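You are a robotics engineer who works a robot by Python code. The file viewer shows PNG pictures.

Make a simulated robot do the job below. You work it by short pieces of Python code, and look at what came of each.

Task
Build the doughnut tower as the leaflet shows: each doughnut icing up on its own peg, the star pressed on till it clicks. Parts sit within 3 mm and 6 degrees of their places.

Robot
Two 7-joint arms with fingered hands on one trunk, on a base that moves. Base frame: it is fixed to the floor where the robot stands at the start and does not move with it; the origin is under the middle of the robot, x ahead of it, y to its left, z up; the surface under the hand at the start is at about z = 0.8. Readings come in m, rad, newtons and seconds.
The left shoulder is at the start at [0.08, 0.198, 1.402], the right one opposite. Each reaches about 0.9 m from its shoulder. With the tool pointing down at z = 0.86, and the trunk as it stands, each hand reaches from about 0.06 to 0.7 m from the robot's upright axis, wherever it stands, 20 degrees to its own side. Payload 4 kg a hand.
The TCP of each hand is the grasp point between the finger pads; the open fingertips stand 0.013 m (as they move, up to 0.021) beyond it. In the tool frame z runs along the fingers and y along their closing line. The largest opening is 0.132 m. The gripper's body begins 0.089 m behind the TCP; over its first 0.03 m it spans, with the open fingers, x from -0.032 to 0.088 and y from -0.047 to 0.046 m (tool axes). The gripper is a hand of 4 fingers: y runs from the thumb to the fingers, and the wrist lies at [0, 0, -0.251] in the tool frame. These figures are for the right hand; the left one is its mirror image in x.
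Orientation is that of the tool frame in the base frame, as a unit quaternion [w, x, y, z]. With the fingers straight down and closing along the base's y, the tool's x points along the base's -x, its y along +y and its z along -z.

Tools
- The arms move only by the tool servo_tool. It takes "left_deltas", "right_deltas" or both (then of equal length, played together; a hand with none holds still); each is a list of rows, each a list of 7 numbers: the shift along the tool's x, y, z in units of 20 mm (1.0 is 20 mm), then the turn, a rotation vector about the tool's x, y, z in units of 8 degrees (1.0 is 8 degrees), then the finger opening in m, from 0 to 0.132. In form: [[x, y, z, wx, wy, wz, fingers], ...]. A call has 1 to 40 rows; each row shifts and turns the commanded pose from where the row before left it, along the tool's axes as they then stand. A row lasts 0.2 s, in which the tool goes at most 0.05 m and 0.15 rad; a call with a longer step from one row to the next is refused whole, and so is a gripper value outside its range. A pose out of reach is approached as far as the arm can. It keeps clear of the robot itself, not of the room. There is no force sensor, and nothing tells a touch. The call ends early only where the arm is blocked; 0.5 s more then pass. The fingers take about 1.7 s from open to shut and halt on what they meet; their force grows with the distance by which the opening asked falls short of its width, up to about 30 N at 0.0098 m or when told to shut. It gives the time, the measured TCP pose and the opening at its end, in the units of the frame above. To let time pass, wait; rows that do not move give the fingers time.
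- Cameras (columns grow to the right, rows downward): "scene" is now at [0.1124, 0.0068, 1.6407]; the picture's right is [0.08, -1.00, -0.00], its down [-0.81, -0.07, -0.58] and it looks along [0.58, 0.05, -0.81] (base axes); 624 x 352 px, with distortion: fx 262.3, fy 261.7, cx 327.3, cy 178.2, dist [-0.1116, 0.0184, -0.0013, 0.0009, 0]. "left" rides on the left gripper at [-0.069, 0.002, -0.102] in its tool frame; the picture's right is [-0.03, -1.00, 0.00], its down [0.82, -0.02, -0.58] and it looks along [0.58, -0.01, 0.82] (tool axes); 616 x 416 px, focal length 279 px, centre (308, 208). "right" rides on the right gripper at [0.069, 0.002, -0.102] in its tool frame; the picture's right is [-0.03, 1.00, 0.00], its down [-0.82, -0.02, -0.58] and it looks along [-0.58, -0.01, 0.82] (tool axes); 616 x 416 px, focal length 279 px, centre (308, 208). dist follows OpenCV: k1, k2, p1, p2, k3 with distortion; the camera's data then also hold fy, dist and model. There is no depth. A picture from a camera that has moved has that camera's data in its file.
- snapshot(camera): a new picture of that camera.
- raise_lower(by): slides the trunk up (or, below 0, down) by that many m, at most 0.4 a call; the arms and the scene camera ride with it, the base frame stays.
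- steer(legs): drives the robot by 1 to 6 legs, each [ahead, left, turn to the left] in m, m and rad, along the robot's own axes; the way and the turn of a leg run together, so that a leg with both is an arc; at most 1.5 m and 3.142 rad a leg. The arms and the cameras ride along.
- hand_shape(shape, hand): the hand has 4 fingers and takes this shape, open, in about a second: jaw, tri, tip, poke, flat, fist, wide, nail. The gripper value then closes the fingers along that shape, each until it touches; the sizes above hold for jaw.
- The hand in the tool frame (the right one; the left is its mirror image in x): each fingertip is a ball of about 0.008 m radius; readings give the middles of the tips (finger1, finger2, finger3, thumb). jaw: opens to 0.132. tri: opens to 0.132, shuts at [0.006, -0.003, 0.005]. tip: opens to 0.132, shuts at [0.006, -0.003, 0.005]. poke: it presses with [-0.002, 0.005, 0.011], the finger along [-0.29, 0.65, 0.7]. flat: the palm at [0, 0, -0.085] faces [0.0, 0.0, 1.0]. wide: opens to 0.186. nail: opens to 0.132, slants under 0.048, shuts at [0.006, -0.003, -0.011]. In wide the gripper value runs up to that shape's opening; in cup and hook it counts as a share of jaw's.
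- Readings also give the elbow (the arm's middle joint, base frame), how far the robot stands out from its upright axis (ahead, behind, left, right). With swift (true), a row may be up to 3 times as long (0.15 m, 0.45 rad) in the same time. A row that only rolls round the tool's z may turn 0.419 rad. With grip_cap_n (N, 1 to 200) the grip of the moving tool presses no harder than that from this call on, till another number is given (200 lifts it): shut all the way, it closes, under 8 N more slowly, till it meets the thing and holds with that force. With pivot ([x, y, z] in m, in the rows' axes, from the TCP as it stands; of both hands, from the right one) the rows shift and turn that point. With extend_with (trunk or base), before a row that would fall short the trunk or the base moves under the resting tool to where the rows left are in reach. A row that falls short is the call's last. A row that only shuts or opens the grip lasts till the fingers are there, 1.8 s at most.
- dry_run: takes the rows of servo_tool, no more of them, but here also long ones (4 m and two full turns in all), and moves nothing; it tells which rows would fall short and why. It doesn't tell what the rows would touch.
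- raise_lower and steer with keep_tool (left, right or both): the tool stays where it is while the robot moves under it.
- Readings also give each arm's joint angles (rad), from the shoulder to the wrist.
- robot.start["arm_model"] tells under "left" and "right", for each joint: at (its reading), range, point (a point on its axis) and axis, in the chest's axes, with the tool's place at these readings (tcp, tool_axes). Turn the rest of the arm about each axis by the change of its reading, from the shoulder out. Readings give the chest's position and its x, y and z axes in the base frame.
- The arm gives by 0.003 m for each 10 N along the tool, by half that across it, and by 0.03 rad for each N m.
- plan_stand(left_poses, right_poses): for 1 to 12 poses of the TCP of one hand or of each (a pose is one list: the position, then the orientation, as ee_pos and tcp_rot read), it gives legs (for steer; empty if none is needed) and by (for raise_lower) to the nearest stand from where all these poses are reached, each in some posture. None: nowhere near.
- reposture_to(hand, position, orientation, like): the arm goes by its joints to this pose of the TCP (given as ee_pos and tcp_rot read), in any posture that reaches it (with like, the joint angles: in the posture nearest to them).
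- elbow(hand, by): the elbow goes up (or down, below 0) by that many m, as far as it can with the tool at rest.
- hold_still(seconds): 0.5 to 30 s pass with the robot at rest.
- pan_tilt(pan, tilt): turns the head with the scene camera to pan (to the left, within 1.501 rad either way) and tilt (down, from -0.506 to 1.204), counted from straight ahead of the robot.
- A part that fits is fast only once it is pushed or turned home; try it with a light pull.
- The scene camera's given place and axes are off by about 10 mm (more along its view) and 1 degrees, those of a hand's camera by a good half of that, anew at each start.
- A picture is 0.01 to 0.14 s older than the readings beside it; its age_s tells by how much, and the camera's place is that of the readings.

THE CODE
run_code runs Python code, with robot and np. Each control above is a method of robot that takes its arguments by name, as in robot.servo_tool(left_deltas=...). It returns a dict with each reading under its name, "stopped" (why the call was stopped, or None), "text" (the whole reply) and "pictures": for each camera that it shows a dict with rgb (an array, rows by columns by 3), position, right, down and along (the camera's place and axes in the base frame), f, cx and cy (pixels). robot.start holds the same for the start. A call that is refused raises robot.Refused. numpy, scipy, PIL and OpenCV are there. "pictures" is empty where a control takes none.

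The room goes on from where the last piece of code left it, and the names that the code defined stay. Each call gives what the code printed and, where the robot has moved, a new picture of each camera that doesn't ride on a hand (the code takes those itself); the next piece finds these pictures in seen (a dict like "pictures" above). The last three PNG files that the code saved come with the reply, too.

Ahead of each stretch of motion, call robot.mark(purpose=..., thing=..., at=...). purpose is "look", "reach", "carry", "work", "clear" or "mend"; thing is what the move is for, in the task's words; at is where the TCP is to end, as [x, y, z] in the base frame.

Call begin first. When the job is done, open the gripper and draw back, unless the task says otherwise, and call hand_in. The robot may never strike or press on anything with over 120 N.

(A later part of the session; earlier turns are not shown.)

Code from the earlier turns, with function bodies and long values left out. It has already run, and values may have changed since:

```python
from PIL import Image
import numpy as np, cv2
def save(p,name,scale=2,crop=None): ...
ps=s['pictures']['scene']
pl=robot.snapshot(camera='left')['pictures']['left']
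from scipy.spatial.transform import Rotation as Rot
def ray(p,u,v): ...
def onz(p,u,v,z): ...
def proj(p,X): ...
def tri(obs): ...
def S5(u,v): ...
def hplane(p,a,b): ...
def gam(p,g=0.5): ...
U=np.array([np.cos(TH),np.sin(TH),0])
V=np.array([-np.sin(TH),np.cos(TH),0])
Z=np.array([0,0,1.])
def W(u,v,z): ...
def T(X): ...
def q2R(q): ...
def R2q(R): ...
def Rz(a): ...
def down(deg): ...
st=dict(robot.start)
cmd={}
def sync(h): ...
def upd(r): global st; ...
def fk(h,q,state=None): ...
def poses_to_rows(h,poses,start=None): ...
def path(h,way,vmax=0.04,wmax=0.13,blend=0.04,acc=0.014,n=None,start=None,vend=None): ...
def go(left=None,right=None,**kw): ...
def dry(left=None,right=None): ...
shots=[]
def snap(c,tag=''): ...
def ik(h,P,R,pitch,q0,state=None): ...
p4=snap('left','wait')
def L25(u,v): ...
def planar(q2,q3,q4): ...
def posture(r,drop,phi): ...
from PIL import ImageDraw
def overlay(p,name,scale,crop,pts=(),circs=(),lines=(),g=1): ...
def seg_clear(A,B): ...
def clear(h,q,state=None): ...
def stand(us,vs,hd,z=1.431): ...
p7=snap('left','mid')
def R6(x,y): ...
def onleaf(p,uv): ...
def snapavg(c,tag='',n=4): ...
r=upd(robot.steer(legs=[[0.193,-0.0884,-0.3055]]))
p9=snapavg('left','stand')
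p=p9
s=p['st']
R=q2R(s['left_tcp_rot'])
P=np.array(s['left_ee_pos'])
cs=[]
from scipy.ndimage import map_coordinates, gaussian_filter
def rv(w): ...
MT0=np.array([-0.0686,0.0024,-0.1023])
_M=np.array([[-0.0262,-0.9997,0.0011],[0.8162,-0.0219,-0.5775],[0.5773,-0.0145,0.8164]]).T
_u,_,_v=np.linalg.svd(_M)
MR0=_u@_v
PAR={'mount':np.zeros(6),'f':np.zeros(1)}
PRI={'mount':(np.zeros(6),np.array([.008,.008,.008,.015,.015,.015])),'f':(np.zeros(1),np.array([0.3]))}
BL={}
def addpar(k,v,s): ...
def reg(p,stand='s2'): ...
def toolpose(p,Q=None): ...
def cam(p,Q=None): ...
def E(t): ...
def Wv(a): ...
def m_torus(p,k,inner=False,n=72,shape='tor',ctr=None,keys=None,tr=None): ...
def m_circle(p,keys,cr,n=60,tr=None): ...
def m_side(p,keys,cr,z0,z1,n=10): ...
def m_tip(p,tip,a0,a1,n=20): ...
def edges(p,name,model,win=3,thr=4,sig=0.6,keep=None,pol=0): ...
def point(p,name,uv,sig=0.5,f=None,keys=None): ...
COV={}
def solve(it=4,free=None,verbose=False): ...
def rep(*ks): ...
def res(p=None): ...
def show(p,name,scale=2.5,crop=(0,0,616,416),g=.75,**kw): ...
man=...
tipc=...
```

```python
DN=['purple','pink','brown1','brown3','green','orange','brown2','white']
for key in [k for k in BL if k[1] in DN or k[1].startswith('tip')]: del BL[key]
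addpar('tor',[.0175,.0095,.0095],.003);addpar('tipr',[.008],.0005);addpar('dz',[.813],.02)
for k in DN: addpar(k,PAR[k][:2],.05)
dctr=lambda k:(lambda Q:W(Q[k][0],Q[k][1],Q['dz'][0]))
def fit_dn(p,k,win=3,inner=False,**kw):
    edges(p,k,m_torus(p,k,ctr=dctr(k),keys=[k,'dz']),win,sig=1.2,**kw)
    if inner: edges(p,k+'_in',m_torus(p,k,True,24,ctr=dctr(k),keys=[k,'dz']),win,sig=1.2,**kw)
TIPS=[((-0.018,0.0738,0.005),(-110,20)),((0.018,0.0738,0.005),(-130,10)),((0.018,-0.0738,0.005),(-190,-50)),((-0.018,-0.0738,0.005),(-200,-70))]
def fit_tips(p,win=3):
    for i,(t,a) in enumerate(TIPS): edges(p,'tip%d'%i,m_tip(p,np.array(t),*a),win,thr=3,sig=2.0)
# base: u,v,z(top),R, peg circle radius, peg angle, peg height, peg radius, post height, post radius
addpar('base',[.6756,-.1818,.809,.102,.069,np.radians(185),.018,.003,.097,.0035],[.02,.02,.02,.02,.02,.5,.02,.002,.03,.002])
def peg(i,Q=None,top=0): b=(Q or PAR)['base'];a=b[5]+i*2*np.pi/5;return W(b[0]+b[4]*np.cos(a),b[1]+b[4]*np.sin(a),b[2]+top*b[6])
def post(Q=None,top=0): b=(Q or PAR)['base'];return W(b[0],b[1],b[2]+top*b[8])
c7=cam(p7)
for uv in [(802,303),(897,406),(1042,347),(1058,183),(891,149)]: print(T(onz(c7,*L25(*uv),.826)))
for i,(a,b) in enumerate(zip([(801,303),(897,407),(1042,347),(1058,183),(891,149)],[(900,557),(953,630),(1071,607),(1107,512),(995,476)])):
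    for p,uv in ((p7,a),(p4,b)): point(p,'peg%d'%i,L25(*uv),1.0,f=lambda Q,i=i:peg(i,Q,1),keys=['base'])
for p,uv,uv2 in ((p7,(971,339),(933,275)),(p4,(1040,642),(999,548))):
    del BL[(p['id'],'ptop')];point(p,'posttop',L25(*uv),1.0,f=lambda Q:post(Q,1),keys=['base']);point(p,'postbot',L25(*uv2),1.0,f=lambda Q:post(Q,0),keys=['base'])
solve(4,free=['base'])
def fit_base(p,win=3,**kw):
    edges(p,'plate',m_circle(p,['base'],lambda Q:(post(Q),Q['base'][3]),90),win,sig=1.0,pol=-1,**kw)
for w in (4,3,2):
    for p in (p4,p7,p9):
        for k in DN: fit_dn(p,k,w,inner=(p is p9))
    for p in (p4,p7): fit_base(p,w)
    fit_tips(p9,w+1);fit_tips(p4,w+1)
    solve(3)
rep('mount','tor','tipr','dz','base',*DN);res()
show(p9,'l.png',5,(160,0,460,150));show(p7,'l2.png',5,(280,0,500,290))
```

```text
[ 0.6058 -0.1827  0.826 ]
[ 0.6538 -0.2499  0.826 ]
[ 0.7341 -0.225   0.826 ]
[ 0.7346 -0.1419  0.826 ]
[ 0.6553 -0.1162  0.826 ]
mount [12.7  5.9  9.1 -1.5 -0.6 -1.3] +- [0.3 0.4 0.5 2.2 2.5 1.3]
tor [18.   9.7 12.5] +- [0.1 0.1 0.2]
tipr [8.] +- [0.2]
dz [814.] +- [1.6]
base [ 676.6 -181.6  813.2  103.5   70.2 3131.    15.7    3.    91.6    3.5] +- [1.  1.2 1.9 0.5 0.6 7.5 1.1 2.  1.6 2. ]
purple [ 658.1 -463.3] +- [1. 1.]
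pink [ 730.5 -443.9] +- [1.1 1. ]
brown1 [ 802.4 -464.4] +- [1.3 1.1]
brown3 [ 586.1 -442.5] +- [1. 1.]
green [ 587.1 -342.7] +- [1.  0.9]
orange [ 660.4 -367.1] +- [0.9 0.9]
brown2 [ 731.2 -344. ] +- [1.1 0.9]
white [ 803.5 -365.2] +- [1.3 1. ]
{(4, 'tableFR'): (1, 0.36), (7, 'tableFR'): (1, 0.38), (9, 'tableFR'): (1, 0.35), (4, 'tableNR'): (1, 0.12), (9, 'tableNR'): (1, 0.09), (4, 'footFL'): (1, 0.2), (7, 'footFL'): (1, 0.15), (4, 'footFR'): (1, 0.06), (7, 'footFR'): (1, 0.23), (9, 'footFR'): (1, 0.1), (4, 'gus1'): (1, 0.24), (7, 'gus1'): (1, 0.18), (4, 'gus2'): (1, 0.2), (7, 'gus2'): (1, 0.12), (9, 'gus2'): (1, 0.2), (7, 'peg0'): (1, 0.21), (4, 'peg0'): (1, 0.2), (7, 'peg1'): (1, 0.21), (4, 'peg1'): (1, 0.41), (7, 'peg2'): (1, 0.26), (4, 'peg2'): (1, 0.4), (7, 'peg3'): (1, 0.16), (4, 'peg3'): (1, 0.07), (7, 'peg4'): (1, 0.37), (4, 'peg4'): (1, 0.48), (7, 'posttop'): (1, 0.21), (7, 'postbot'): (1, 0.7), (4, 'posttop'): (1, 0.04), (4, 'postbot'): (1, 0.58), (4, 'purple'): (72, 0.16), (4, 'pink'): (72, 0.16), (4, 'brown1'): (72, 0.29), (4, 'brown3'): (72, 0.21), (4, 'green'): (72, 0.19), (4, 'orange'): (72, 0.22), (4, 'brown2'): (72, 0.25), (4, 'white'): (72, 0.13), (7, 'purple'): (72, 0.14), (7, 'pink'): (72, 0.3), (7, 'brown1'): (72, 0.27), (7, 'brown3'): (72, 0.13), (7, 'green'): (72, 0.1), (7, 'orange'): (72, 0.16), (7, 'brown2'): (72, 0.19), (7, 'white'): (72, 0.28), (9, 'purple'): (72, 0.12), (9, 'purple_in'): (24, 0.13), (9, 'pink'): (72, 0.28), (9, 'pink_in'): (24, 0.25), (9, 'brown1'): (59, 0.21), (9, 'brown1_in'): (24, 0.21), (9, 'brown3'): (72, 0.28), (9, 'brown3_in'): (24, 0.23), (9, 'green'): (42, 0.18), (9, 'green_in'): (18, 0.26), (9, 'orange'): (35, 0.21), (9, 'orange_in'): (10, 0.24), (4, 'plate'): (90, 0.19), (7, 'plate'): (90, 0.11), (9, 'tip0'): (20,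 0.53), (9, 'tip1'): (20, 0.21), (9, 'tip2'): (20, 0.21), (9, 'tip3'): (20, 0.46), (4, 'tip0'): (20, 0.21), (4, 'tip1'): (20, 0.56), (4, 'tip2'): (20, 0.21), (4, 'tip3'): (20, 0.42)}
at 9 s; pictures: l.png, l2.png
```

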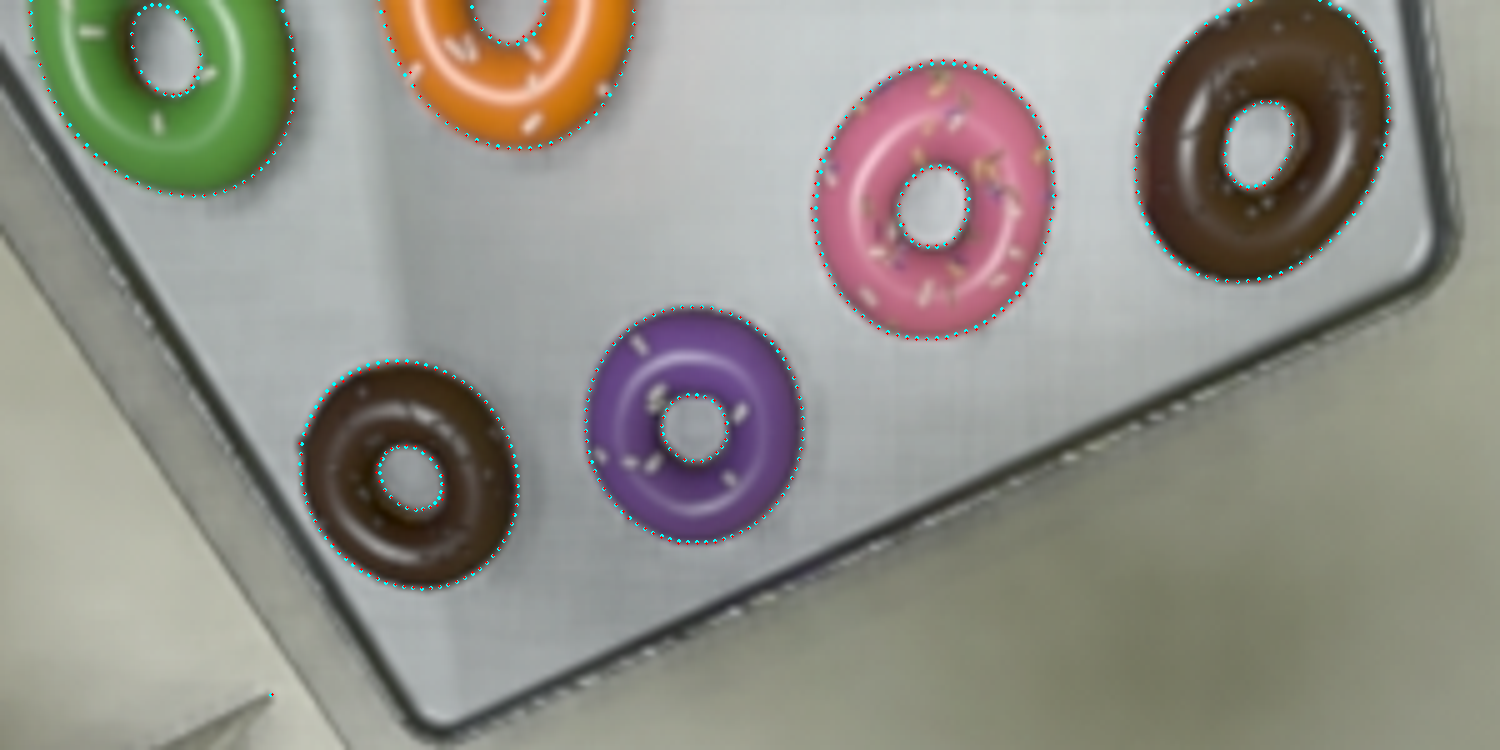

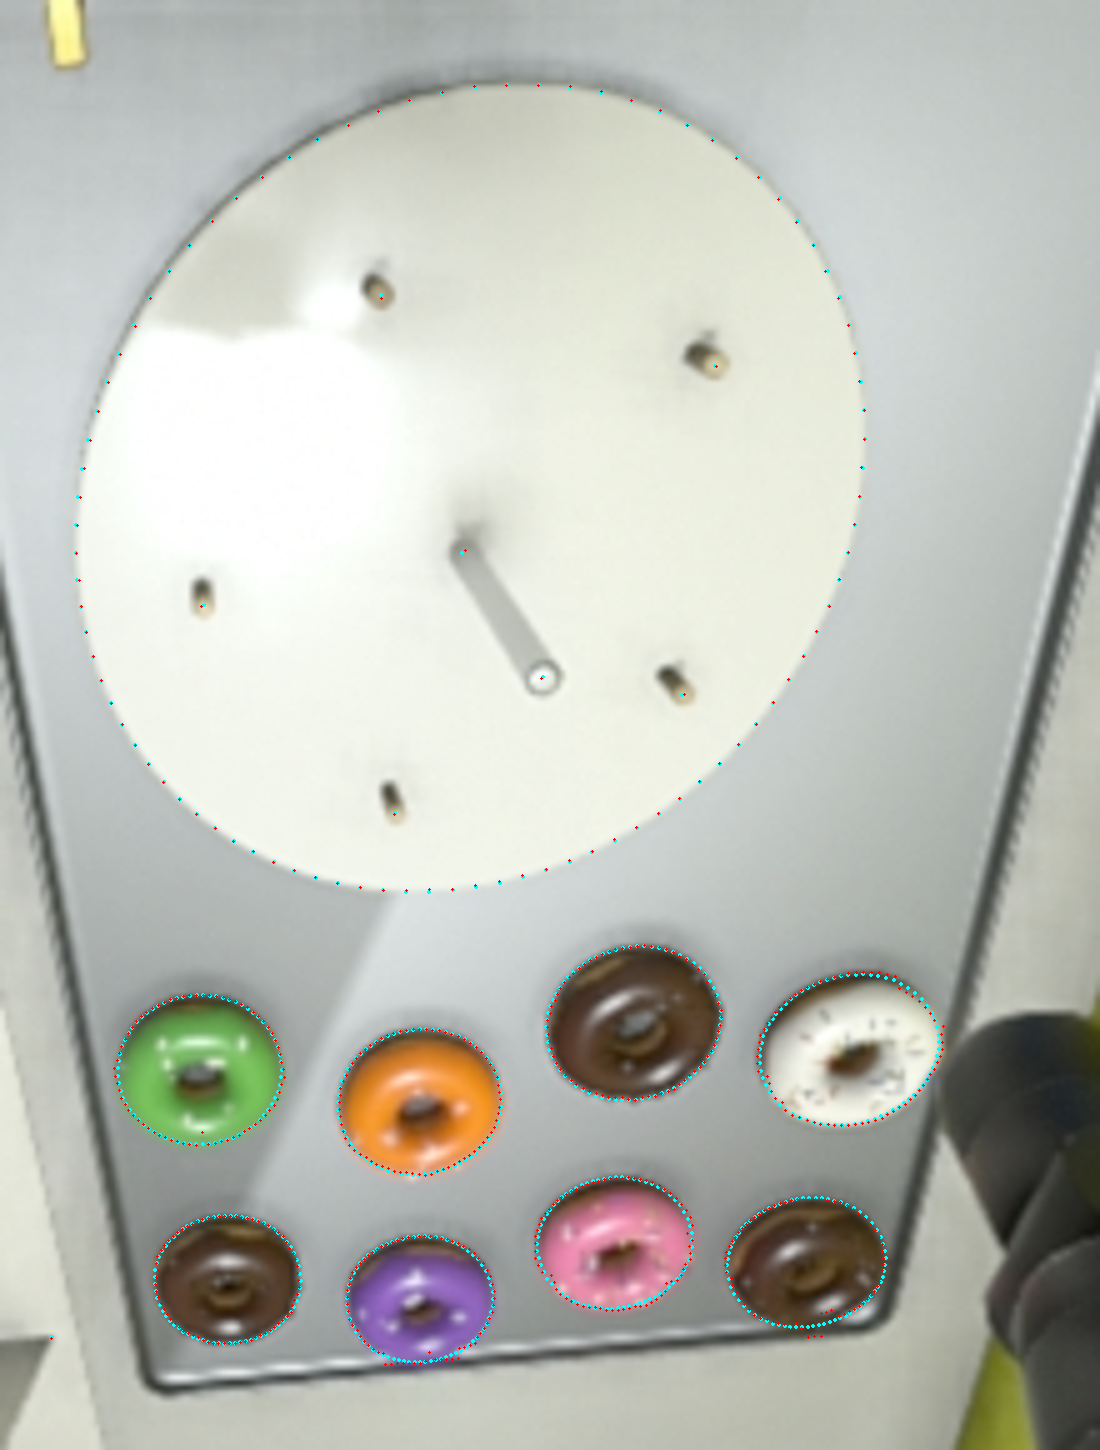

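```python
c9=cam(p9);c4=cam(p4);c7=cam(p7)
for z in (.802,.81):
    print('right rim',T(onz(c9,*L25(760,303),z)),T(onz(c9,*L25(1000,197),z)),'far',T(onz(c9,*L25(1113,40),z)),'near',T(onz(c9,*L25(500,185),z)))
print('rim tri', [T(tri([(c9,*L25(*a)),(c7,*L25(*b)),(c4,*L25(*c))])[0]) for a,b,c in [((619,371),(779,695),(795,810)),((1123,138),(1143,661),(1095,812))]])
print('leaf top',T(tri([(c4,*L25(676,872)),(c7,*L25(301,538))])[0]))
o,n=hplane(c7,L25(415,710),L25(620,1035));oo,d=ray(c4,*L25(676,872));print(T(oo+d*((o-oo)@n)/(d@n)))
def fmt(c): return {a:round(float(b),3) for a,b in c.items()}
q0=np.array(st['left_joint angles'])
Pw=W(.795,-.37,.92)
for pitch in (1.2,1.3,1.4):
    q1,e=ik('left',Pw,down(180),pitch,[0.3,0.2,0.85,.1,2.7,1.4,1.6]);print(pitch,q1.round(2),e)
q1,e=ik('left',Pw,down(180),1.3,[0.3,0.2,0.85,.1,2.7,1.4,1.6])
for t in np.linspace(0,1,7):
    q=q0+(q1-q0)*t;pts,axs,tcp,Rt=fk('left',q);print(T(tcp),T(Rt[:,2]).round(2),'cam',T(tcp+Rt@[-.088,0,-.1]),fmt(clear('left',q)))
```

```text
right rim [ 0.6424 -0.5103  0.802 ] [ 0.779  -0.5141  0.802 ] far [ 0.8435 -0.4705  0.802 ] near [ 0.5484 -0.3983  0.802 ]
right rim [ 0.6436 -0.508   0.81  ] [ 0.7774 -0.5117  0.81  ] far [ 0.8406 -0.469   0.81  ] near [ 0.5515 -0.3982  0.81  ]
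rim tri [array([ 0.5511, -0.5088,  0.8074]), array([ 0.8433, -0.5124,  0.804 ])]
leaf top [ 0.4838 -0.143   1.0626]
[ 0.4838 -0.1446  1.0615]
1.2 [ 0.27 -0.08  1.43  0.03  2.64  1.65  1.53] 9.947470930342038e-05
1.3 [ 0.27 -0.08  1.43  0.03  2.64  1.65  1.53] 4.5316228709493555e-05
1.4 [ 0.27 -0.09  1.41  0.08  2.64  1.68  1.52] 5.5139913551430415e-11
[ 0.6824 -0.4513  1.1019] [ 0. -0. -1.] cam [ 0.7217 -0.3727  1.202 ] {'up': 0.12, 'el': 0.115, 'fore': 0.165, 'wr': 0.195, 'cam': 0.178}
[ 0.7075 -0.4314  1.0725] [-0.    0.06 -1.  ] cam [ 0.7218 -0.351   1.1777] {'up': 0.123, 'el': 0.118, 'fore': 0.162, 'wr': 0.203, 'cam': 0.2}
[ 0.7309 -0.4143  1.0426] [-0.01  0.1  -1.  ] cam [ 0.7181 -0.3377  1.1508] {'up': 0.127, 'el': 0.122, 'fore': 0.16, 'wr': 0.213, 'cam': 0.22}
[ 0.7517 -0.4     1.0118] [-0.01  0.11 -0.99] cam [ 0.712  -0.3332  1.12  ] {'up': 0.131, 'el': 0.126, 'fore': 0.158, 'wr': 0.226, 'cam': 0.218}
[ 0.7694 -0.3882  0.9806] [-0.01  0.09 -1.  ] cam [ 0.706  -0.3378  1.0863] {'up': 0.136, 'el': 0.131, 'fore': 0.158, 'wr': 0.24, 'cam': 0.209}
[ 0.7837 -0.3785  0.9496] [-0.01  0.05 -1.  ] cam [ 0.703  -0.3508  1.052 ] {'up': 0.139, 'el': 0.137, 'fore': 0.157, 'wr': 0.254, 'cam': 0.207}
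[ 0.795 -0.37   0.92 ] [-0.  0. -1.] cam [ 0.707 -0.37   1.02 ] {'up': 0.143, 'el': 0.143, 'fore': 0.157, 'wr': 0.264, 'cam': 0.215}
at 9 s; pictures: none, as the robot has not moved
```

```python
wu,wv=PAR['white']
Pw=W(wu-.003,wv-.002,.915)
q1,e=ik('left',Pw,down(180),1.4,[0.3,0.2,0.85,.1,2.7,1.4,1.6]);print(q1.round(2))
robot.mark(purpose='reach',thing='white doughnut',at=list(W(wu,wv,.819)))
r=upd(robot.reposture_to(hand='left',position=list(Pw),orientation=R2q(down(180)),like=list(q1)));print(r['text'])
sync('left');print(T(cmd['left'][0]-Pw));cmd['left']=[Pw,down(180),0.132]
pa=reg(snapavg('left','above white'))
for w in (4,2):
    for k in ('white','brown2','pink','brown1'): fit_dn(pa,k,w)
    fit_tips(pa,3);solve(3)
rep('mount','tor','dz','white',pa['k']);res(pa);show(pa,'l.png')
```

```text
[ 0.28 -0.06  1.36  0.11  2.64  1.68  1.51]
time: 12.4
left_ee_pos: [0.8679, -0.1448, 0.9178]
left_tcp_rot: [-0.003, 0.991, 0.131, 0.0]
left_grip_width: 0.1317
left_shape: jaw
left_fingertips: [[-0.0178, 0.0736, 0.0044], [0.0178, 0.0737, 0.005], [0.0179, -0.0737, 0.0052], [-0.0183, -0.0738, 0.0049]]
left_joint angles: [0.279, -0.082, 1.333, 0.182, 2.613, 1.721, 1.497]
left_elbow: [0.5727, -0.0916, 1.2472]
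right_ee_pos: [0.4923, -0.5108, 1.0803]
right_tcp_rot: [-0.001, 0.232, 0.973, 0.0]
right_grip_width: 0.1318
right_shape: jaw
right_fingertips: [[0.0175, 0.0739, 0.0057], [-0.0182, 0.0743, 0.0047], [-0.018, -0.0742, 0.0044], [0.0183, -0.0731, 0.0049]]
right_joint angles: [-0.096, -1.0, 1.583, 1.471, 1.868, 2.84, 0.391]
right_elbow: [0.2236, -0.4071, 1.2208]
trunk travel left (down, up): [-0.842, -0.002]
robot x, y, heading: [0.2628, -0.1979, -0.467]
stands out: [0.594, 0.275, 0.404, 0.275]
chest position: [0.2612, -0.2012, 1.434]
chest axes: [[0.8923, -0.4515, -0.0015], [0.4515, 0.8923, -0.0004], [0.0015, -0.0004, 1.0]]
head pan, tilt: [0.086, 0.949]
[-0.0002  0.0013  0.0028]
mount [12.6  5.8  9.1 -2.6 -1.4 -1.9] +- [0.2 0.3 0.4 1.6 1.9 1.1]
tor [18.   9.7 12.5] +- [0.1 0.1 0.2]
dz [815.9] +- [1.1]
white [ 802.6 -364.7] +- [0.6 0.5]
shot11 [ 0.1 -0.1 -0.4 -0.  -0.   0.3] +- [0.5 0.5 0.5 1.5 1.5 1.3]
{(11, 'white'): (72, 0.26), (11, 'brown2'): (28, 0.45), (11, 'pink'): (24, 0.3), (11, 'brown1'): (63, 0.23), (11, 'tip0'): (20, 0.63), (11, 'tip1'): (20, 0.35), (11, 'tip2'): (20, 0.2), (11, 'tip3'): (20, 0.44)}
at 12 s; pictures: scene, l.png
```

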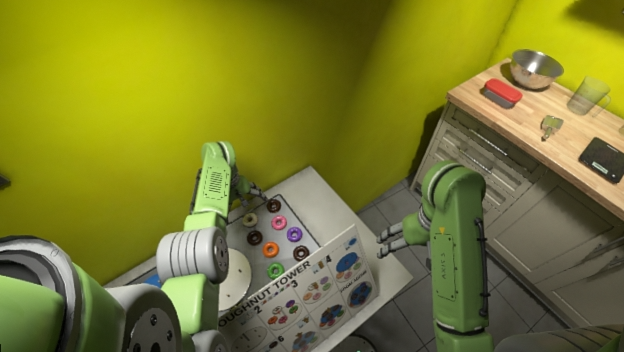

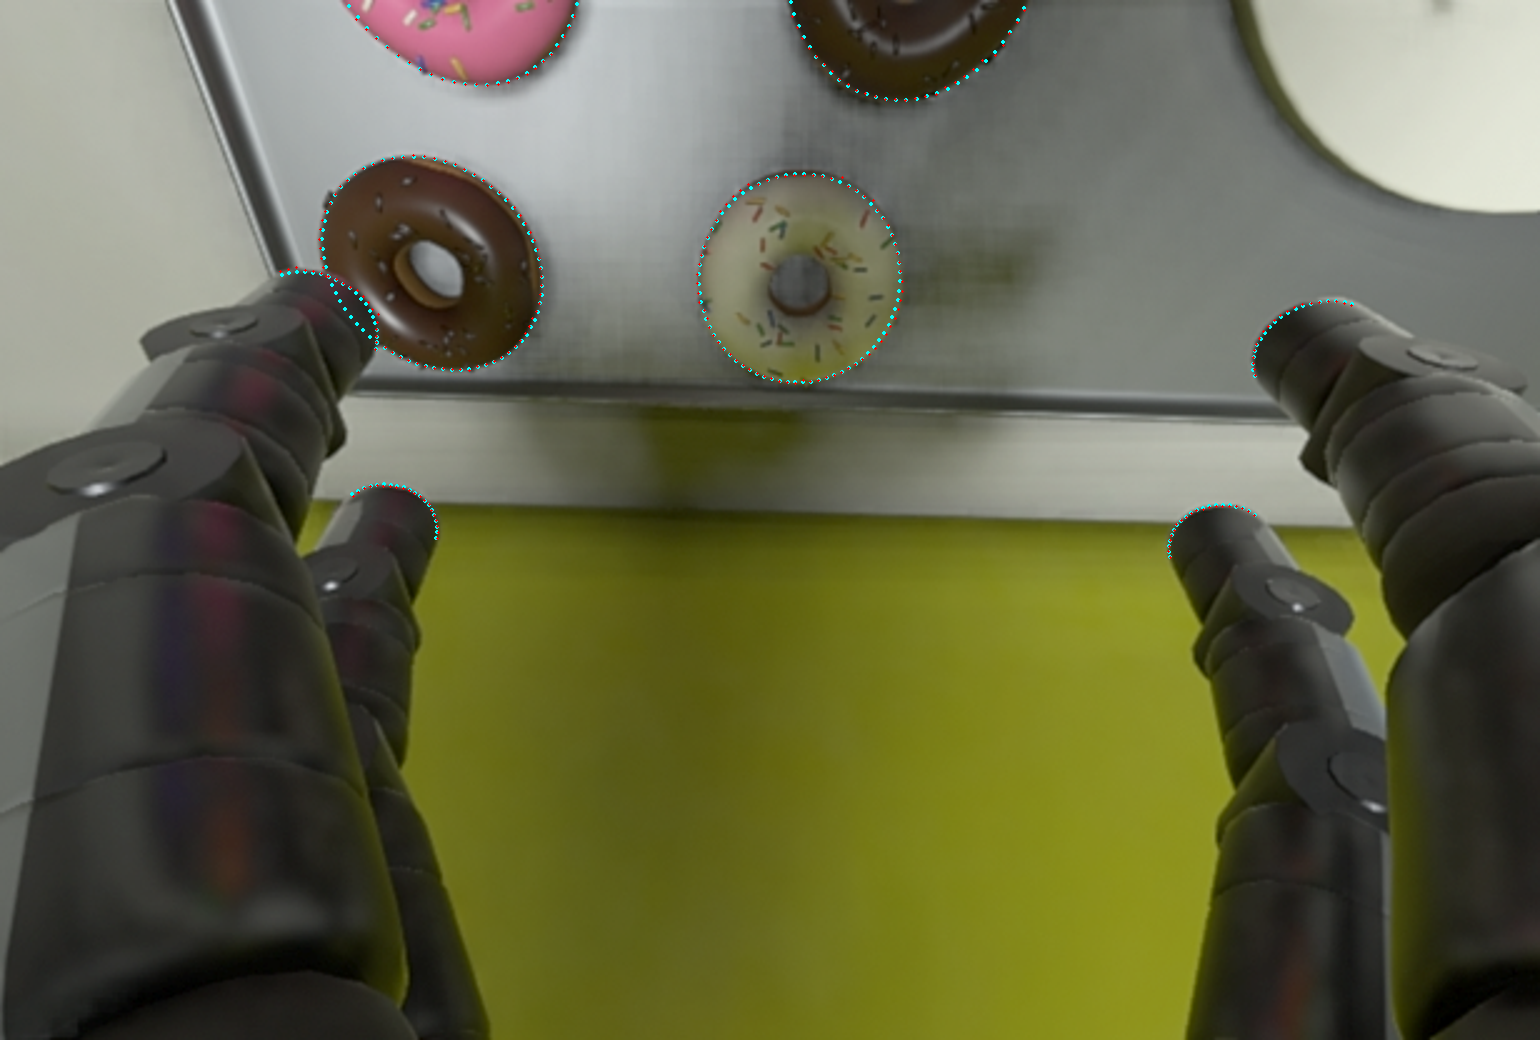

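```python
def setg(P,g): return [(a,b,g) for a,b,_ in P]
wu,wv=PAR['white']
P=setg(path('left',[(W(wu,wv,.88),down(180),.056),(W(wu,wv,.8195),down(180),.056)],vmax=.014,acc=.006,vend=.004),.056);print(len(P),[round(p[0][2],3) for p in P])
r=go(left=P);print(st['left_fingertips'],st['chest position'],fmt(clear('left',st['left_joint angles'])))
pb=reg(snapavg('left','at white'))
show(pb,'l.png',circs=[(W(wu,wv,PAR['dz'][0]),.0277)])
```

```text
9 [np.float64(0.909), np.float64(0.898), np.float64(0.884), np.float64(0.87), np.float64(0.857), np.float64(0.843), np.float64(0.831), np.float64(0.823), np.float64(0.82)]
left uvz [ 0.8031 -0.3657  0.8219] err mm [ 0.5 -1.   2.4] deg [ 0.23 -0.03 -0.17] grip 0.0558 q [0.284, 0.096, 0.927, 0.225, 2.71, 1.478, 1.59] elbow [ 0.5514 -0.2448  1.2063] t 15.2
[[-0.0185, 0.0363, 0.0054], [0.0182, 0.0358, 0.005], [0.0178, -0.036, 0.006], [-0.0178, -0.0367, 0.0049]] [0.2604, -0.2004, 1.4288] {'up': 0.097, 'el': 0.093, 'fore': 0.12, 'wr': 0.27, 'cam': 0.253}
at 15 s; pictures: scene, l.png
```

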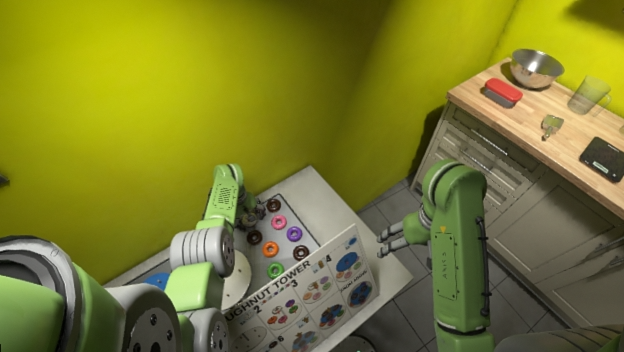

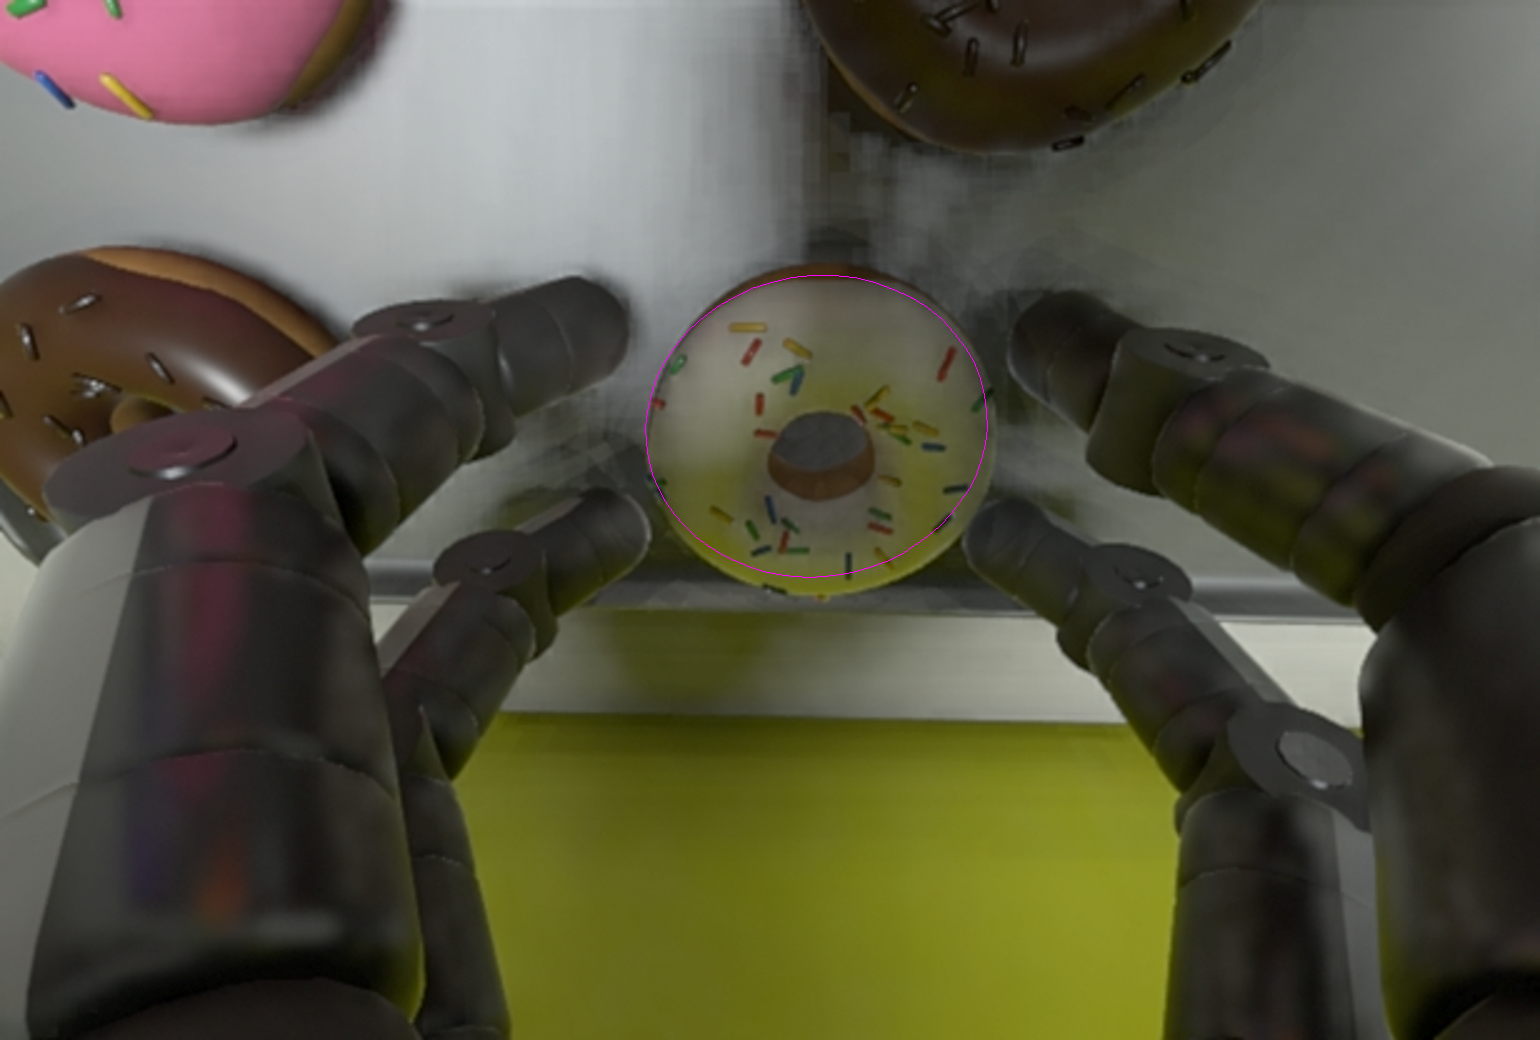

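```python
for w in (5,3):
    fit_dn(pb,'white',w,inner=True);solve(3)
rep('mount','tor','dz','white',pb['k']);res(pb)
def resync(p): P,R=toolpose(p);cmd['left'][0]=P;cmd['left'][1]=R
resync(pb);print(T(cmd['left'][0]))
wu,wv=PAR['white'];G=W(wu,wv,.8195)
r=go(left=[(G,down(180),.056),(G,down(180),0.0)],grip_cap_n=10);print(st['left_fingertips'])
pc=reg(snapavg('left','grip white'));show(pc,'l.png',circs=[(W(wu,wv,PAR['dz'][0]),.0277)])
```

```text
mount [12.6  5.7  9.1 -2.7 -1.9 -2.1] +- [0.2 0.3 0.4 1.5 1.8 1. ]
tor [17.8  9.7 12.6] +- [0.1 0.1 0.2]
dz [816.8] +- [0.8]
white [ 801.9 -364.5] +- [0.5 0.4]
shot12 [ 0.6 -0.2 -0.3  0.  -0.1 -0. ] +- [0.4 0.4 0.5 1.5 1.5 1.5]
{(12, 'white'): (72, 0.6), (12, 'white_in'): (24, 0.56)}
[ 0.8028 -0.3655  0.8223]
left uvz [ 0.8002 -0.3637  0.8191] err mm [-1.7  0.8 -0.4] deg [-0.07  0.36  0.3 ] grip 0.0372 q [0.29, 0.096, 0.92, 0.225, 2.721, 1.473, 1.592] elbow [ 0.5471 -0.2452  1.2038] t 16.5
[[-0.0177, 0.0269, 0.0057], [0.0188, 0.0294, 0.0054], [0.0176, -0.0269, 0.0052], [-0.0187, -0.026, 0.0044]]
at 16 s; pictures: scene, l.png
```

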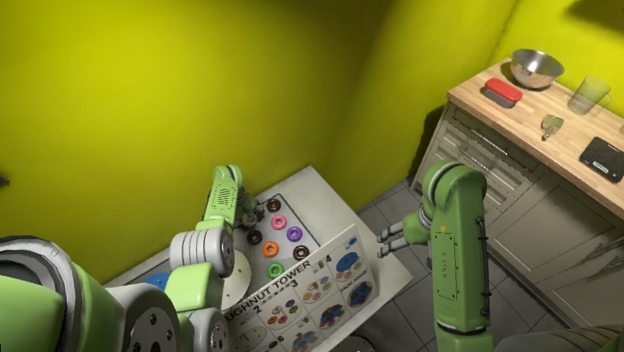

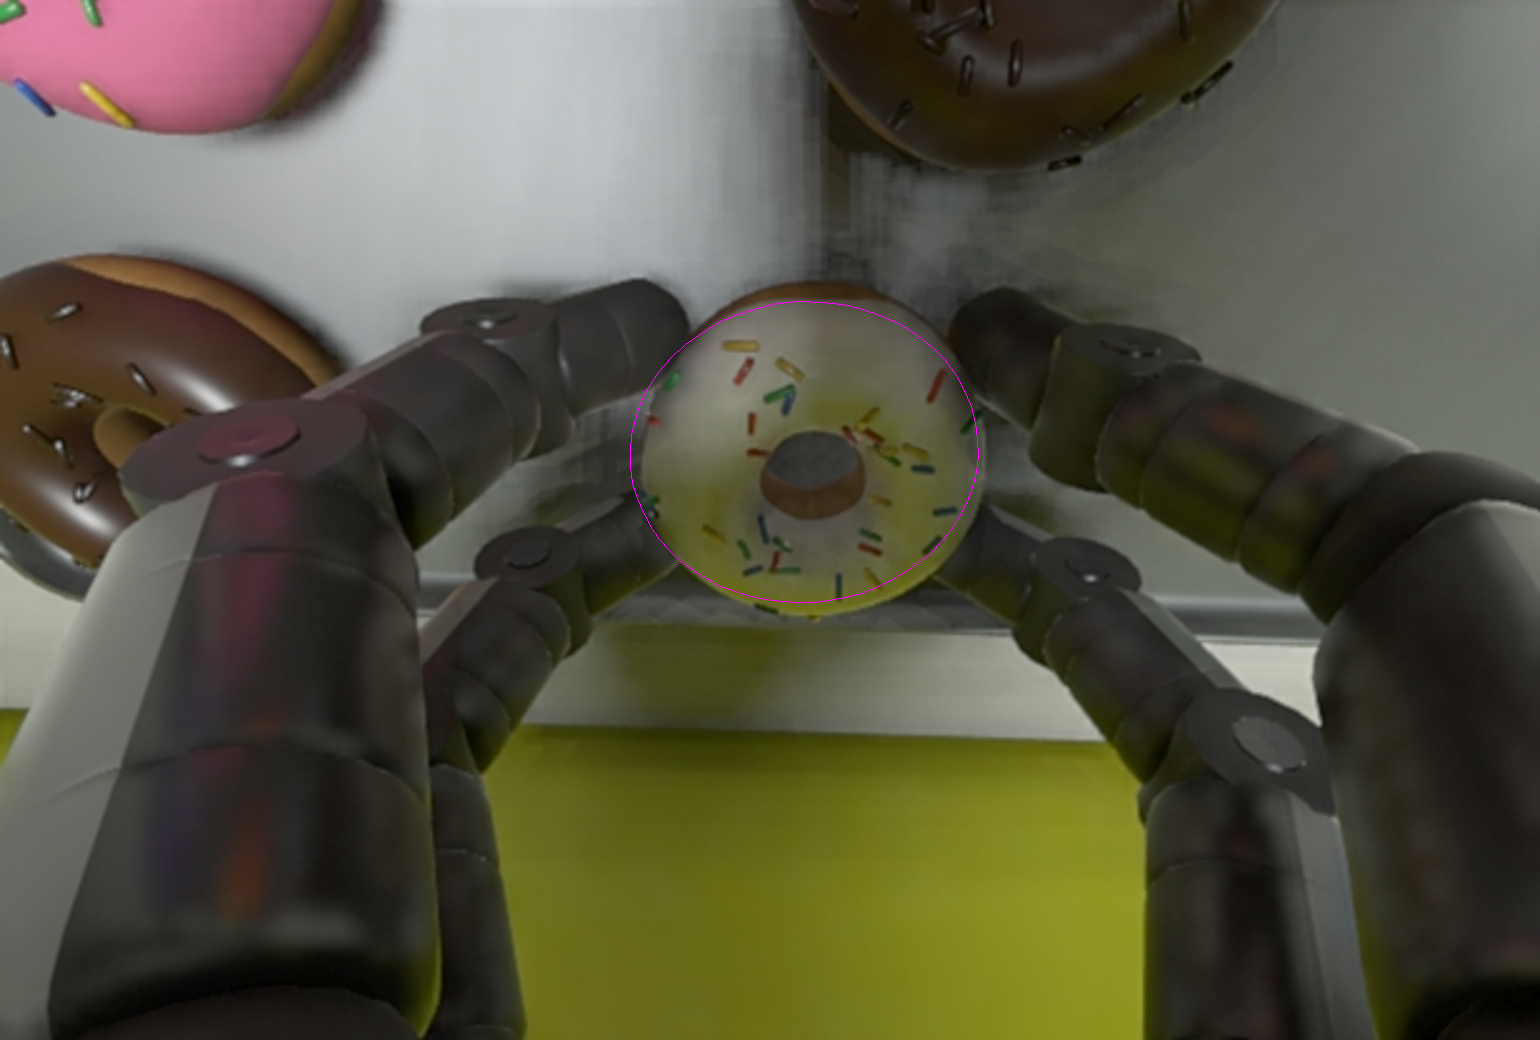

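```python
def held_ctr(p,k): 
    def f(Q): P,R=toolpose(p,Q);return P+R@Q[k]
    return f
def fit_held(p,k,win=4,**kw):
    edges(p,k,m_torus(p,k,ctr=held_ctr(p,k),keys=[k],shape='torh'),win,sig=1.2,**kw)
    edges(p,k+'_in',m_torus(p,k,True,24,ctr=held_ctr(p,k),keys=[k],shape='torh'),min(win,3),sig=1.2,**kw)
addpar('torh',PAR['tor'],.0002)
addpar('h_white',[0,0,toolpose(pc)[0][2]-PAR['dz'][0]],[.003,.003,.0007])
for w in (5,3): fit_held(pc,'h_white',w);solve(3,free=['h_white','torh'])
rep('h_white','torh','base');res(pc)
Rp_=down(185);A_=peg(3)
robot.mark(purpose='carry',thing='white doughnut',at=list(A_+Z*.015))
g0=cmd['left'][0]
P=path('left',[(g0+Z*.055,down(180),0),(W(.748,-.19,.878),Rp_,0),(np.r_[A_[:2],.868],Rp_,0)],vmax=.035,acc=.008,blend=.035);print(len(P))
r=go(left=P);print(st['left_fingertips'],fmt(clear('left',st['left_joint angles'])))
pd=reg(snapavg('left','white over A'))
for w in (5,3): fit_held(pd,'h_white',w);fit_base(pd,w);solve(3,free=['h_white',pd['k']])
res(pd);show(pd,'l.png',pts=[peg(i,top=t) for i in range(5) for t in (0,1)])
```

```text
h_white [0.6 0.1 2.5] +- [0.3 0.1 0.5]
torh [17.6  9.9 12.7] +- [0.1 0.1 0.2]
base [ 676.  -182.4  815.3  103.1   69.9 3131.1   15.6    3.    91.1    3.5] +- [0.6 0.8 1.5 0.4 0.6 7.5 1.1 2.  1.6 2. ]
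{(13, 'h_white'): (71, 0.39), (13, 'h_white_in'): (24, 0.54)}
12
left uvz [ 0.7316 -0.1417  0.8668] err mm [-1.4  0.3 -1.2] deg [-0.23  0.02  0.18] grip 0.0327 q [0.813, -0.63, 1.457, 0.56, 2.646, 1.662, 1.079] elbow [ 0.4386 -0.1653  1.2083] t 19.4
[[-0.0183, 0.0224, 0.0035], [0.0177, 0.0233, 0.0038], [0.018, -0.0221, 0.0036], [-0.019, -0.0209, 0.0033]] {'up': 0.095, 'el': 0.059, 'fore': 0.064, 'wr': 0.199, 'cam': 0.169}
{(14, 'h_white'): (43, 1.01), (14, 'h_white_in'): (18, 0.81), (14, 'plate'): (31, 0.26)}
at 19 s; pictures: scene, l.png
```

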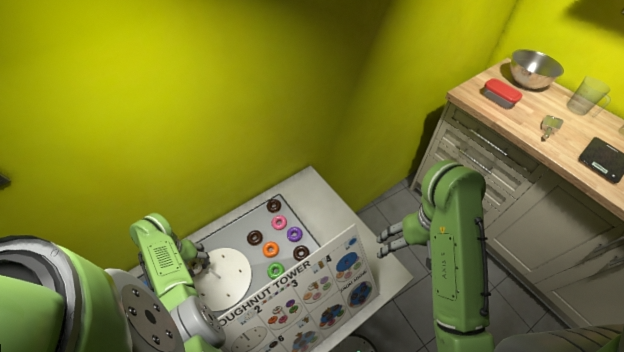

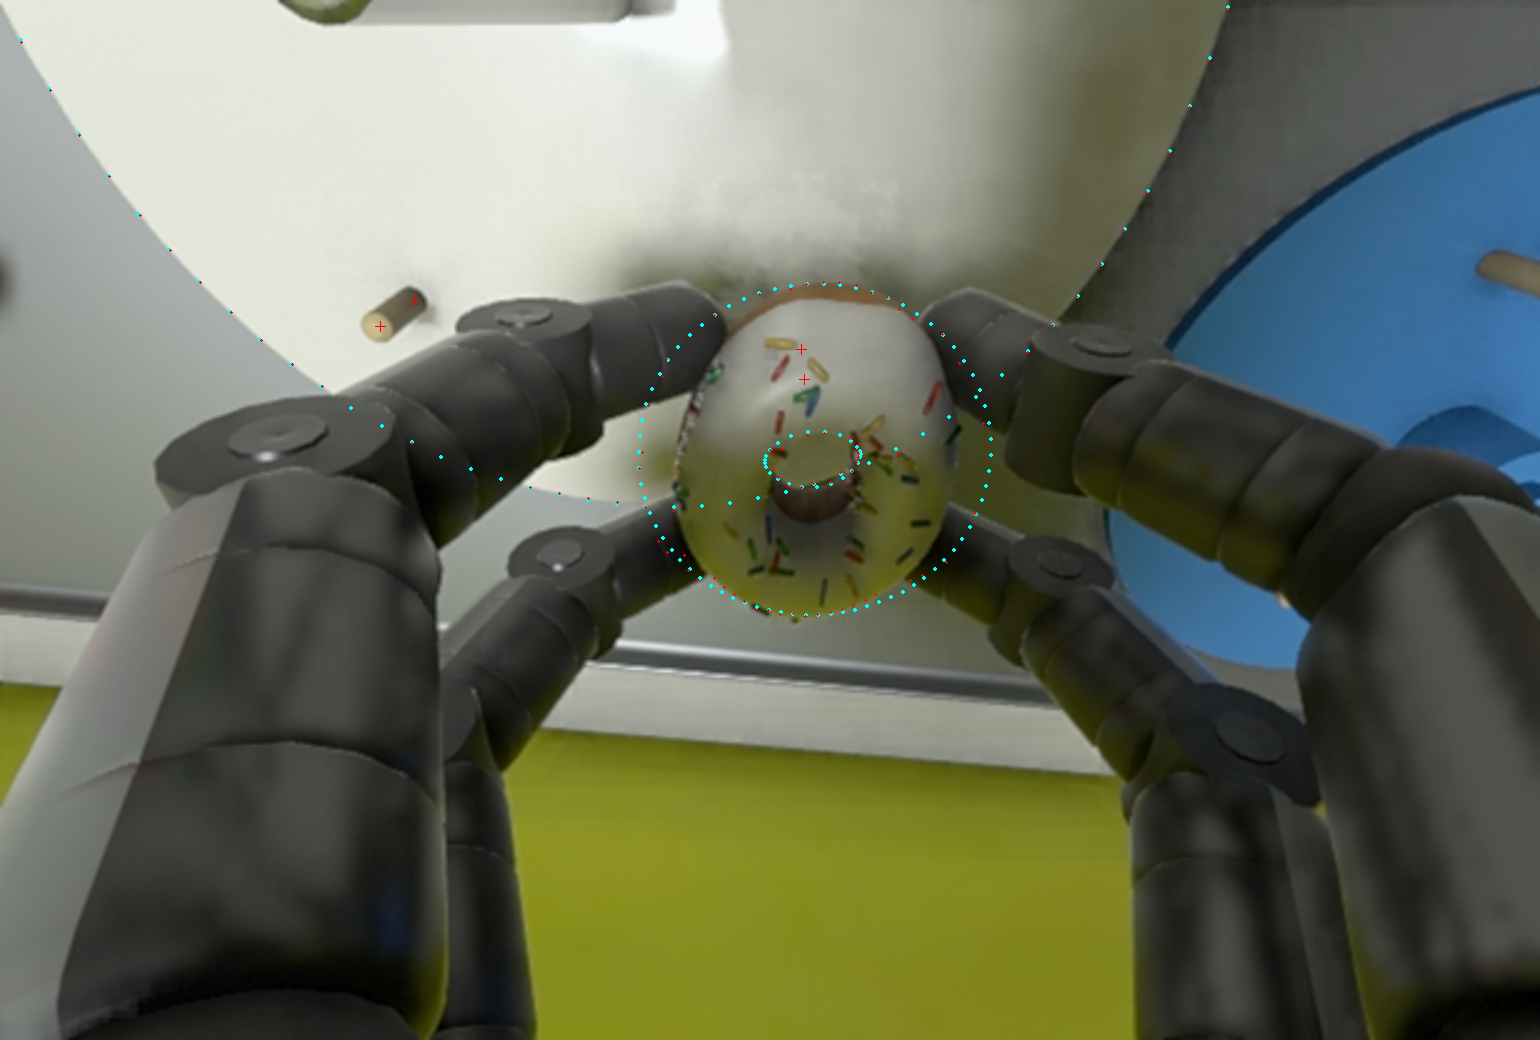

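```python
for k in [(pd['id'],'h_white'),(pd['id'],'h_white_in')]: BL.pop(k,None)
point(pd,'peg2',L25(379,327),0.7,f=lambda Q:peg(2,Q,1),keys=['base'])
fit_base(pd,3,keep=lambda uv:(uv[:,1]<155)&((uv[:,0]<135)|(uv[:,1]<120)))
edges(pd,'postside',m_side(pd,['base'],lambda Q:(post(Q),Q['base'][9]),.03,.078),5,sig=1.0)
solve(4);rep('mount','base','h_white',pd['k']);res(pd)
resync(pd)
A_=peg(3);h=PAR['h_white'];print(T(A_))
tgt=A_+Z*.0125-Rp_@h;print(T(tgt),T(cmd['left'][0]))
P=path('left',[(np.r_[tgt[:2],.856],Rp_,0),(tgt+Z*.004,Rp_,0)],vmax=.008,acc=.004,vend=.003,blend=.005);print(len(P))
r=go(left=P,grip_cap_n=2.5);print(st['left_fingertips'])
pe=reg(snapavg('left','white on A'))
fit_base(pe,4,keep=lambda uv:(uv[:,1]<105));solve(3,free=[pe['k']]);rep(pe['k'])
show(pe,'l.png',pts=[peg(i,top=t) for i in range(5) for t in (0,1)],circs=[(held_ctr(pe,'h_white')(PAR),.0275)])
```

```text
mount [12.6  5.7  9.  -3.2 -2.  -2.6] +- [0.2 0.3 0.4 1.4 1.8 1. ]
base [ 675.7 -182.5  814.2  103.3   70.1 3130.5   15.9    3.    91.5    3.7] +- [0.5 0.5 1.  0.3 0.5 5.7 0.8 2.  1.5 0.5]
h_white [0.7 0.1 2.5] +- [0.4 0.2 0.6]
shot14 [ 0.5 -0.   0.4 -0.2 -0.3  0.2] +- [0.5 0.5 0.5 1.4 1.4 1.5]
{(14, 'plate'): (19, 0.15), (14, 'peg2'): (1, 0.04), (14, 'postside'): (10, 0.03)}
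[ 0.7329 -0.1419  0.8142]
[ 0.7322 -0.1419  0.8292] [ 0.7312 -0.1416  0.8665]
6
left uvz [ 0.7336 -0.1417  0.8344] err mm [1.4 0.2 1.2] deg [-0.22  0.13  0.18] grip 0.0335 q [0.813, -0.546, 1.337, 0.527, 2.681, 1.574, 1.115] elbow [ 0.4477 -0.1621  1.1971] t 20.8
[[-0.0177, 0.0224, 0.0045], [0.0182, 0.0236, 0.0043], [0.018, -0.0221, 0.0036], [-0.0186, -0.0221, 0.0042]]
shot15 [ 0.2 -0.8 -0.5 -0.3 -0.2  0.3] +- [0.6 0.4 0.5 1.5 1.5 1.5]
at 21 s; pictures: scene, l.png
```

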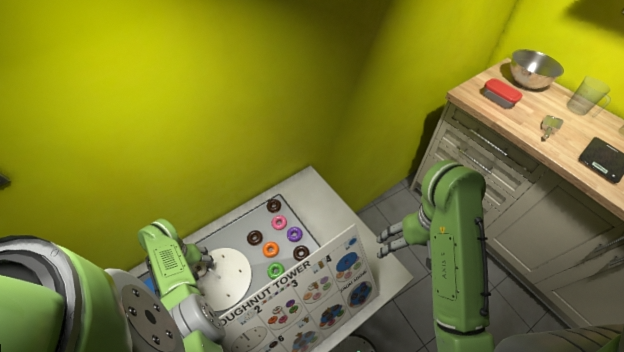

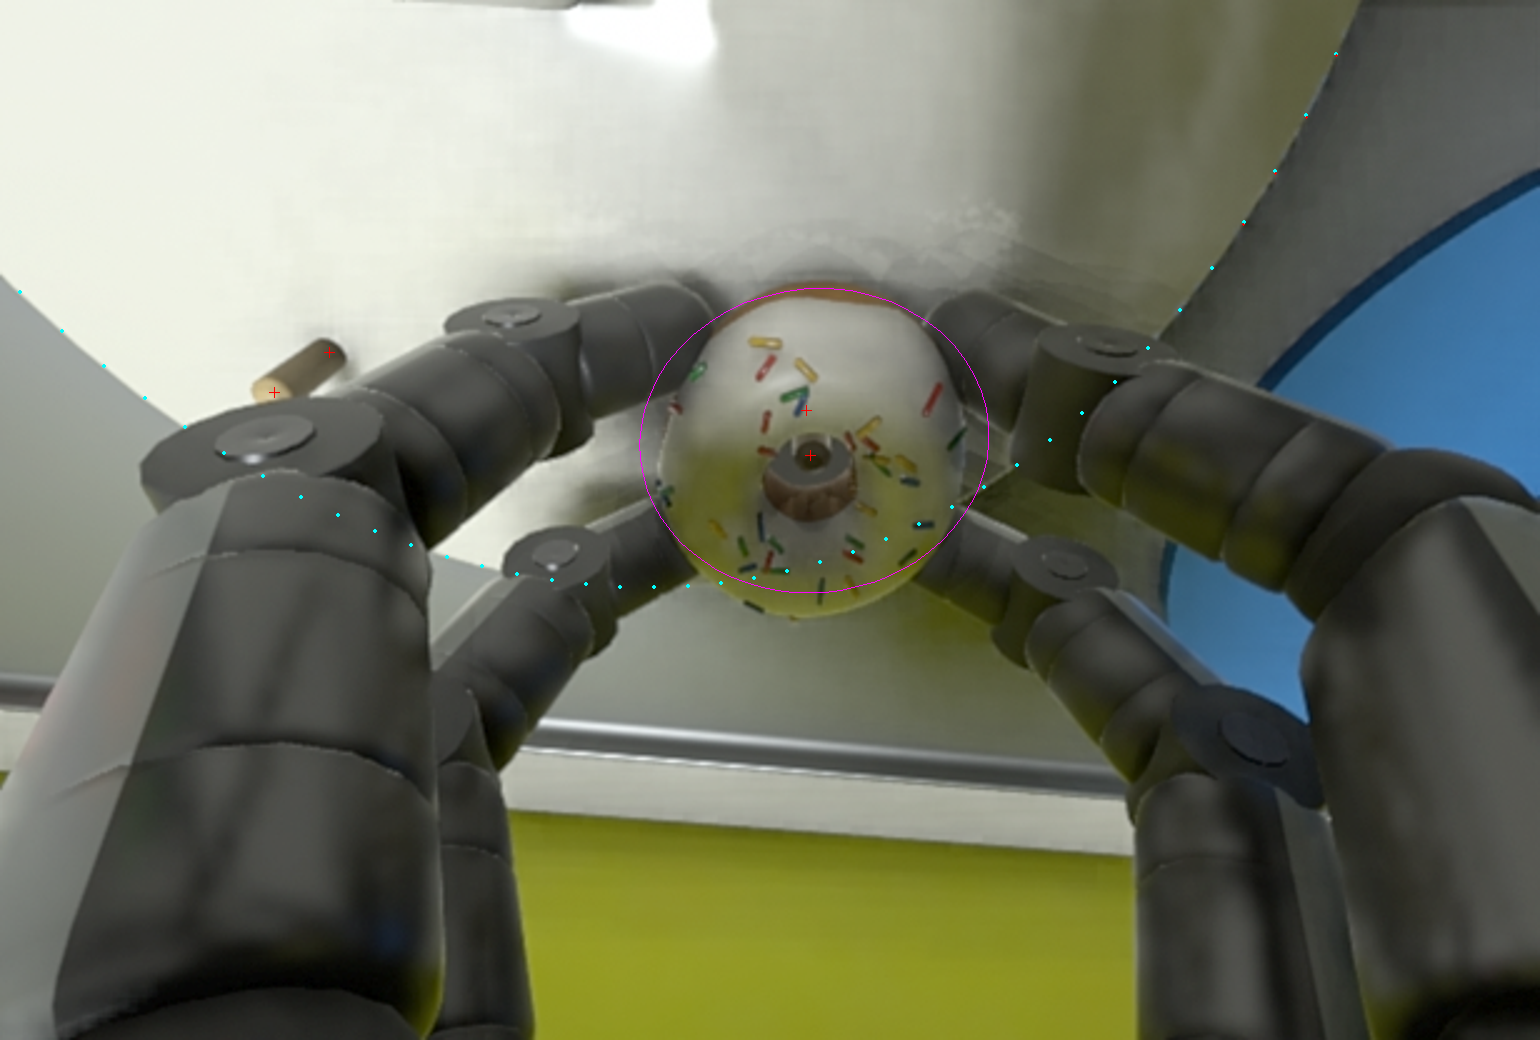

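```python
resync(pe);print(T(cmd['left'][0]))
tgt[2]=.8292
r=go(left=[(tgt+Z*.0015,Rp_,0),(tgt,Rp_,0),(tgt,Rp_,0),(tgt,Rp_,.058)]);print(st['left_fingertips'])
pf=reg(snapavg('left','white released'))
addpar('dzb',[PAR['base'][2]+.0126],.002);addpar('white2',T(A_)[:2],.01)
def fit_pl(p,k,zk='dzb',win=3,inner=True,**kw):
    c=lambda Q:W(Q[k][0],Q[k][1],Q[zk][0])
    edges(p,k,m_torus(p,k,ctr=c,keys=[k,zk]),win,sig=1.5,**kw)
    if inner: edges(p,k+'_in',m_torus(p,k,True,24,ctr=c,keys=[k,zk]),min(win,3),sig=1.5,**kw)
for w in (5,3): fit_pl(pf,'white2',win=w,inner=False);solve(3,free=['white2'])
rep('white2');print(T(A_))
show(pf,'l.png',4,(150,50,500,300),pts=[peg(i,top=t) for i in range(5) for t in (0,1)])
```

```text
[ 0.7329 -0.1413  0.8337]
left uvz [ 0.7331 -0.1414  0.8301] err mm [0.9 0.5 0.9] deg [-0.13 -0.22 -0.29] grip 0.0612 q [0.806, -0.543, 1.325, 0.529, 2.684, 1.559, 1.119] elbow [ 0.4459 -0.1637  1.1952] t 23.1
[[-0.0178, 0.0426, 0.0057], [0.0182, 0.0417, 0.0059], [0.0179, -0.0372, 0.005], [-0.0185, -0.0371, 0.0052]]
white2 [ 732.9 -141.7] +- [0.1 0.1]
[ 0.7329 -0.1419  0.8142]
at 23 s; pictures: scene, l.png
```

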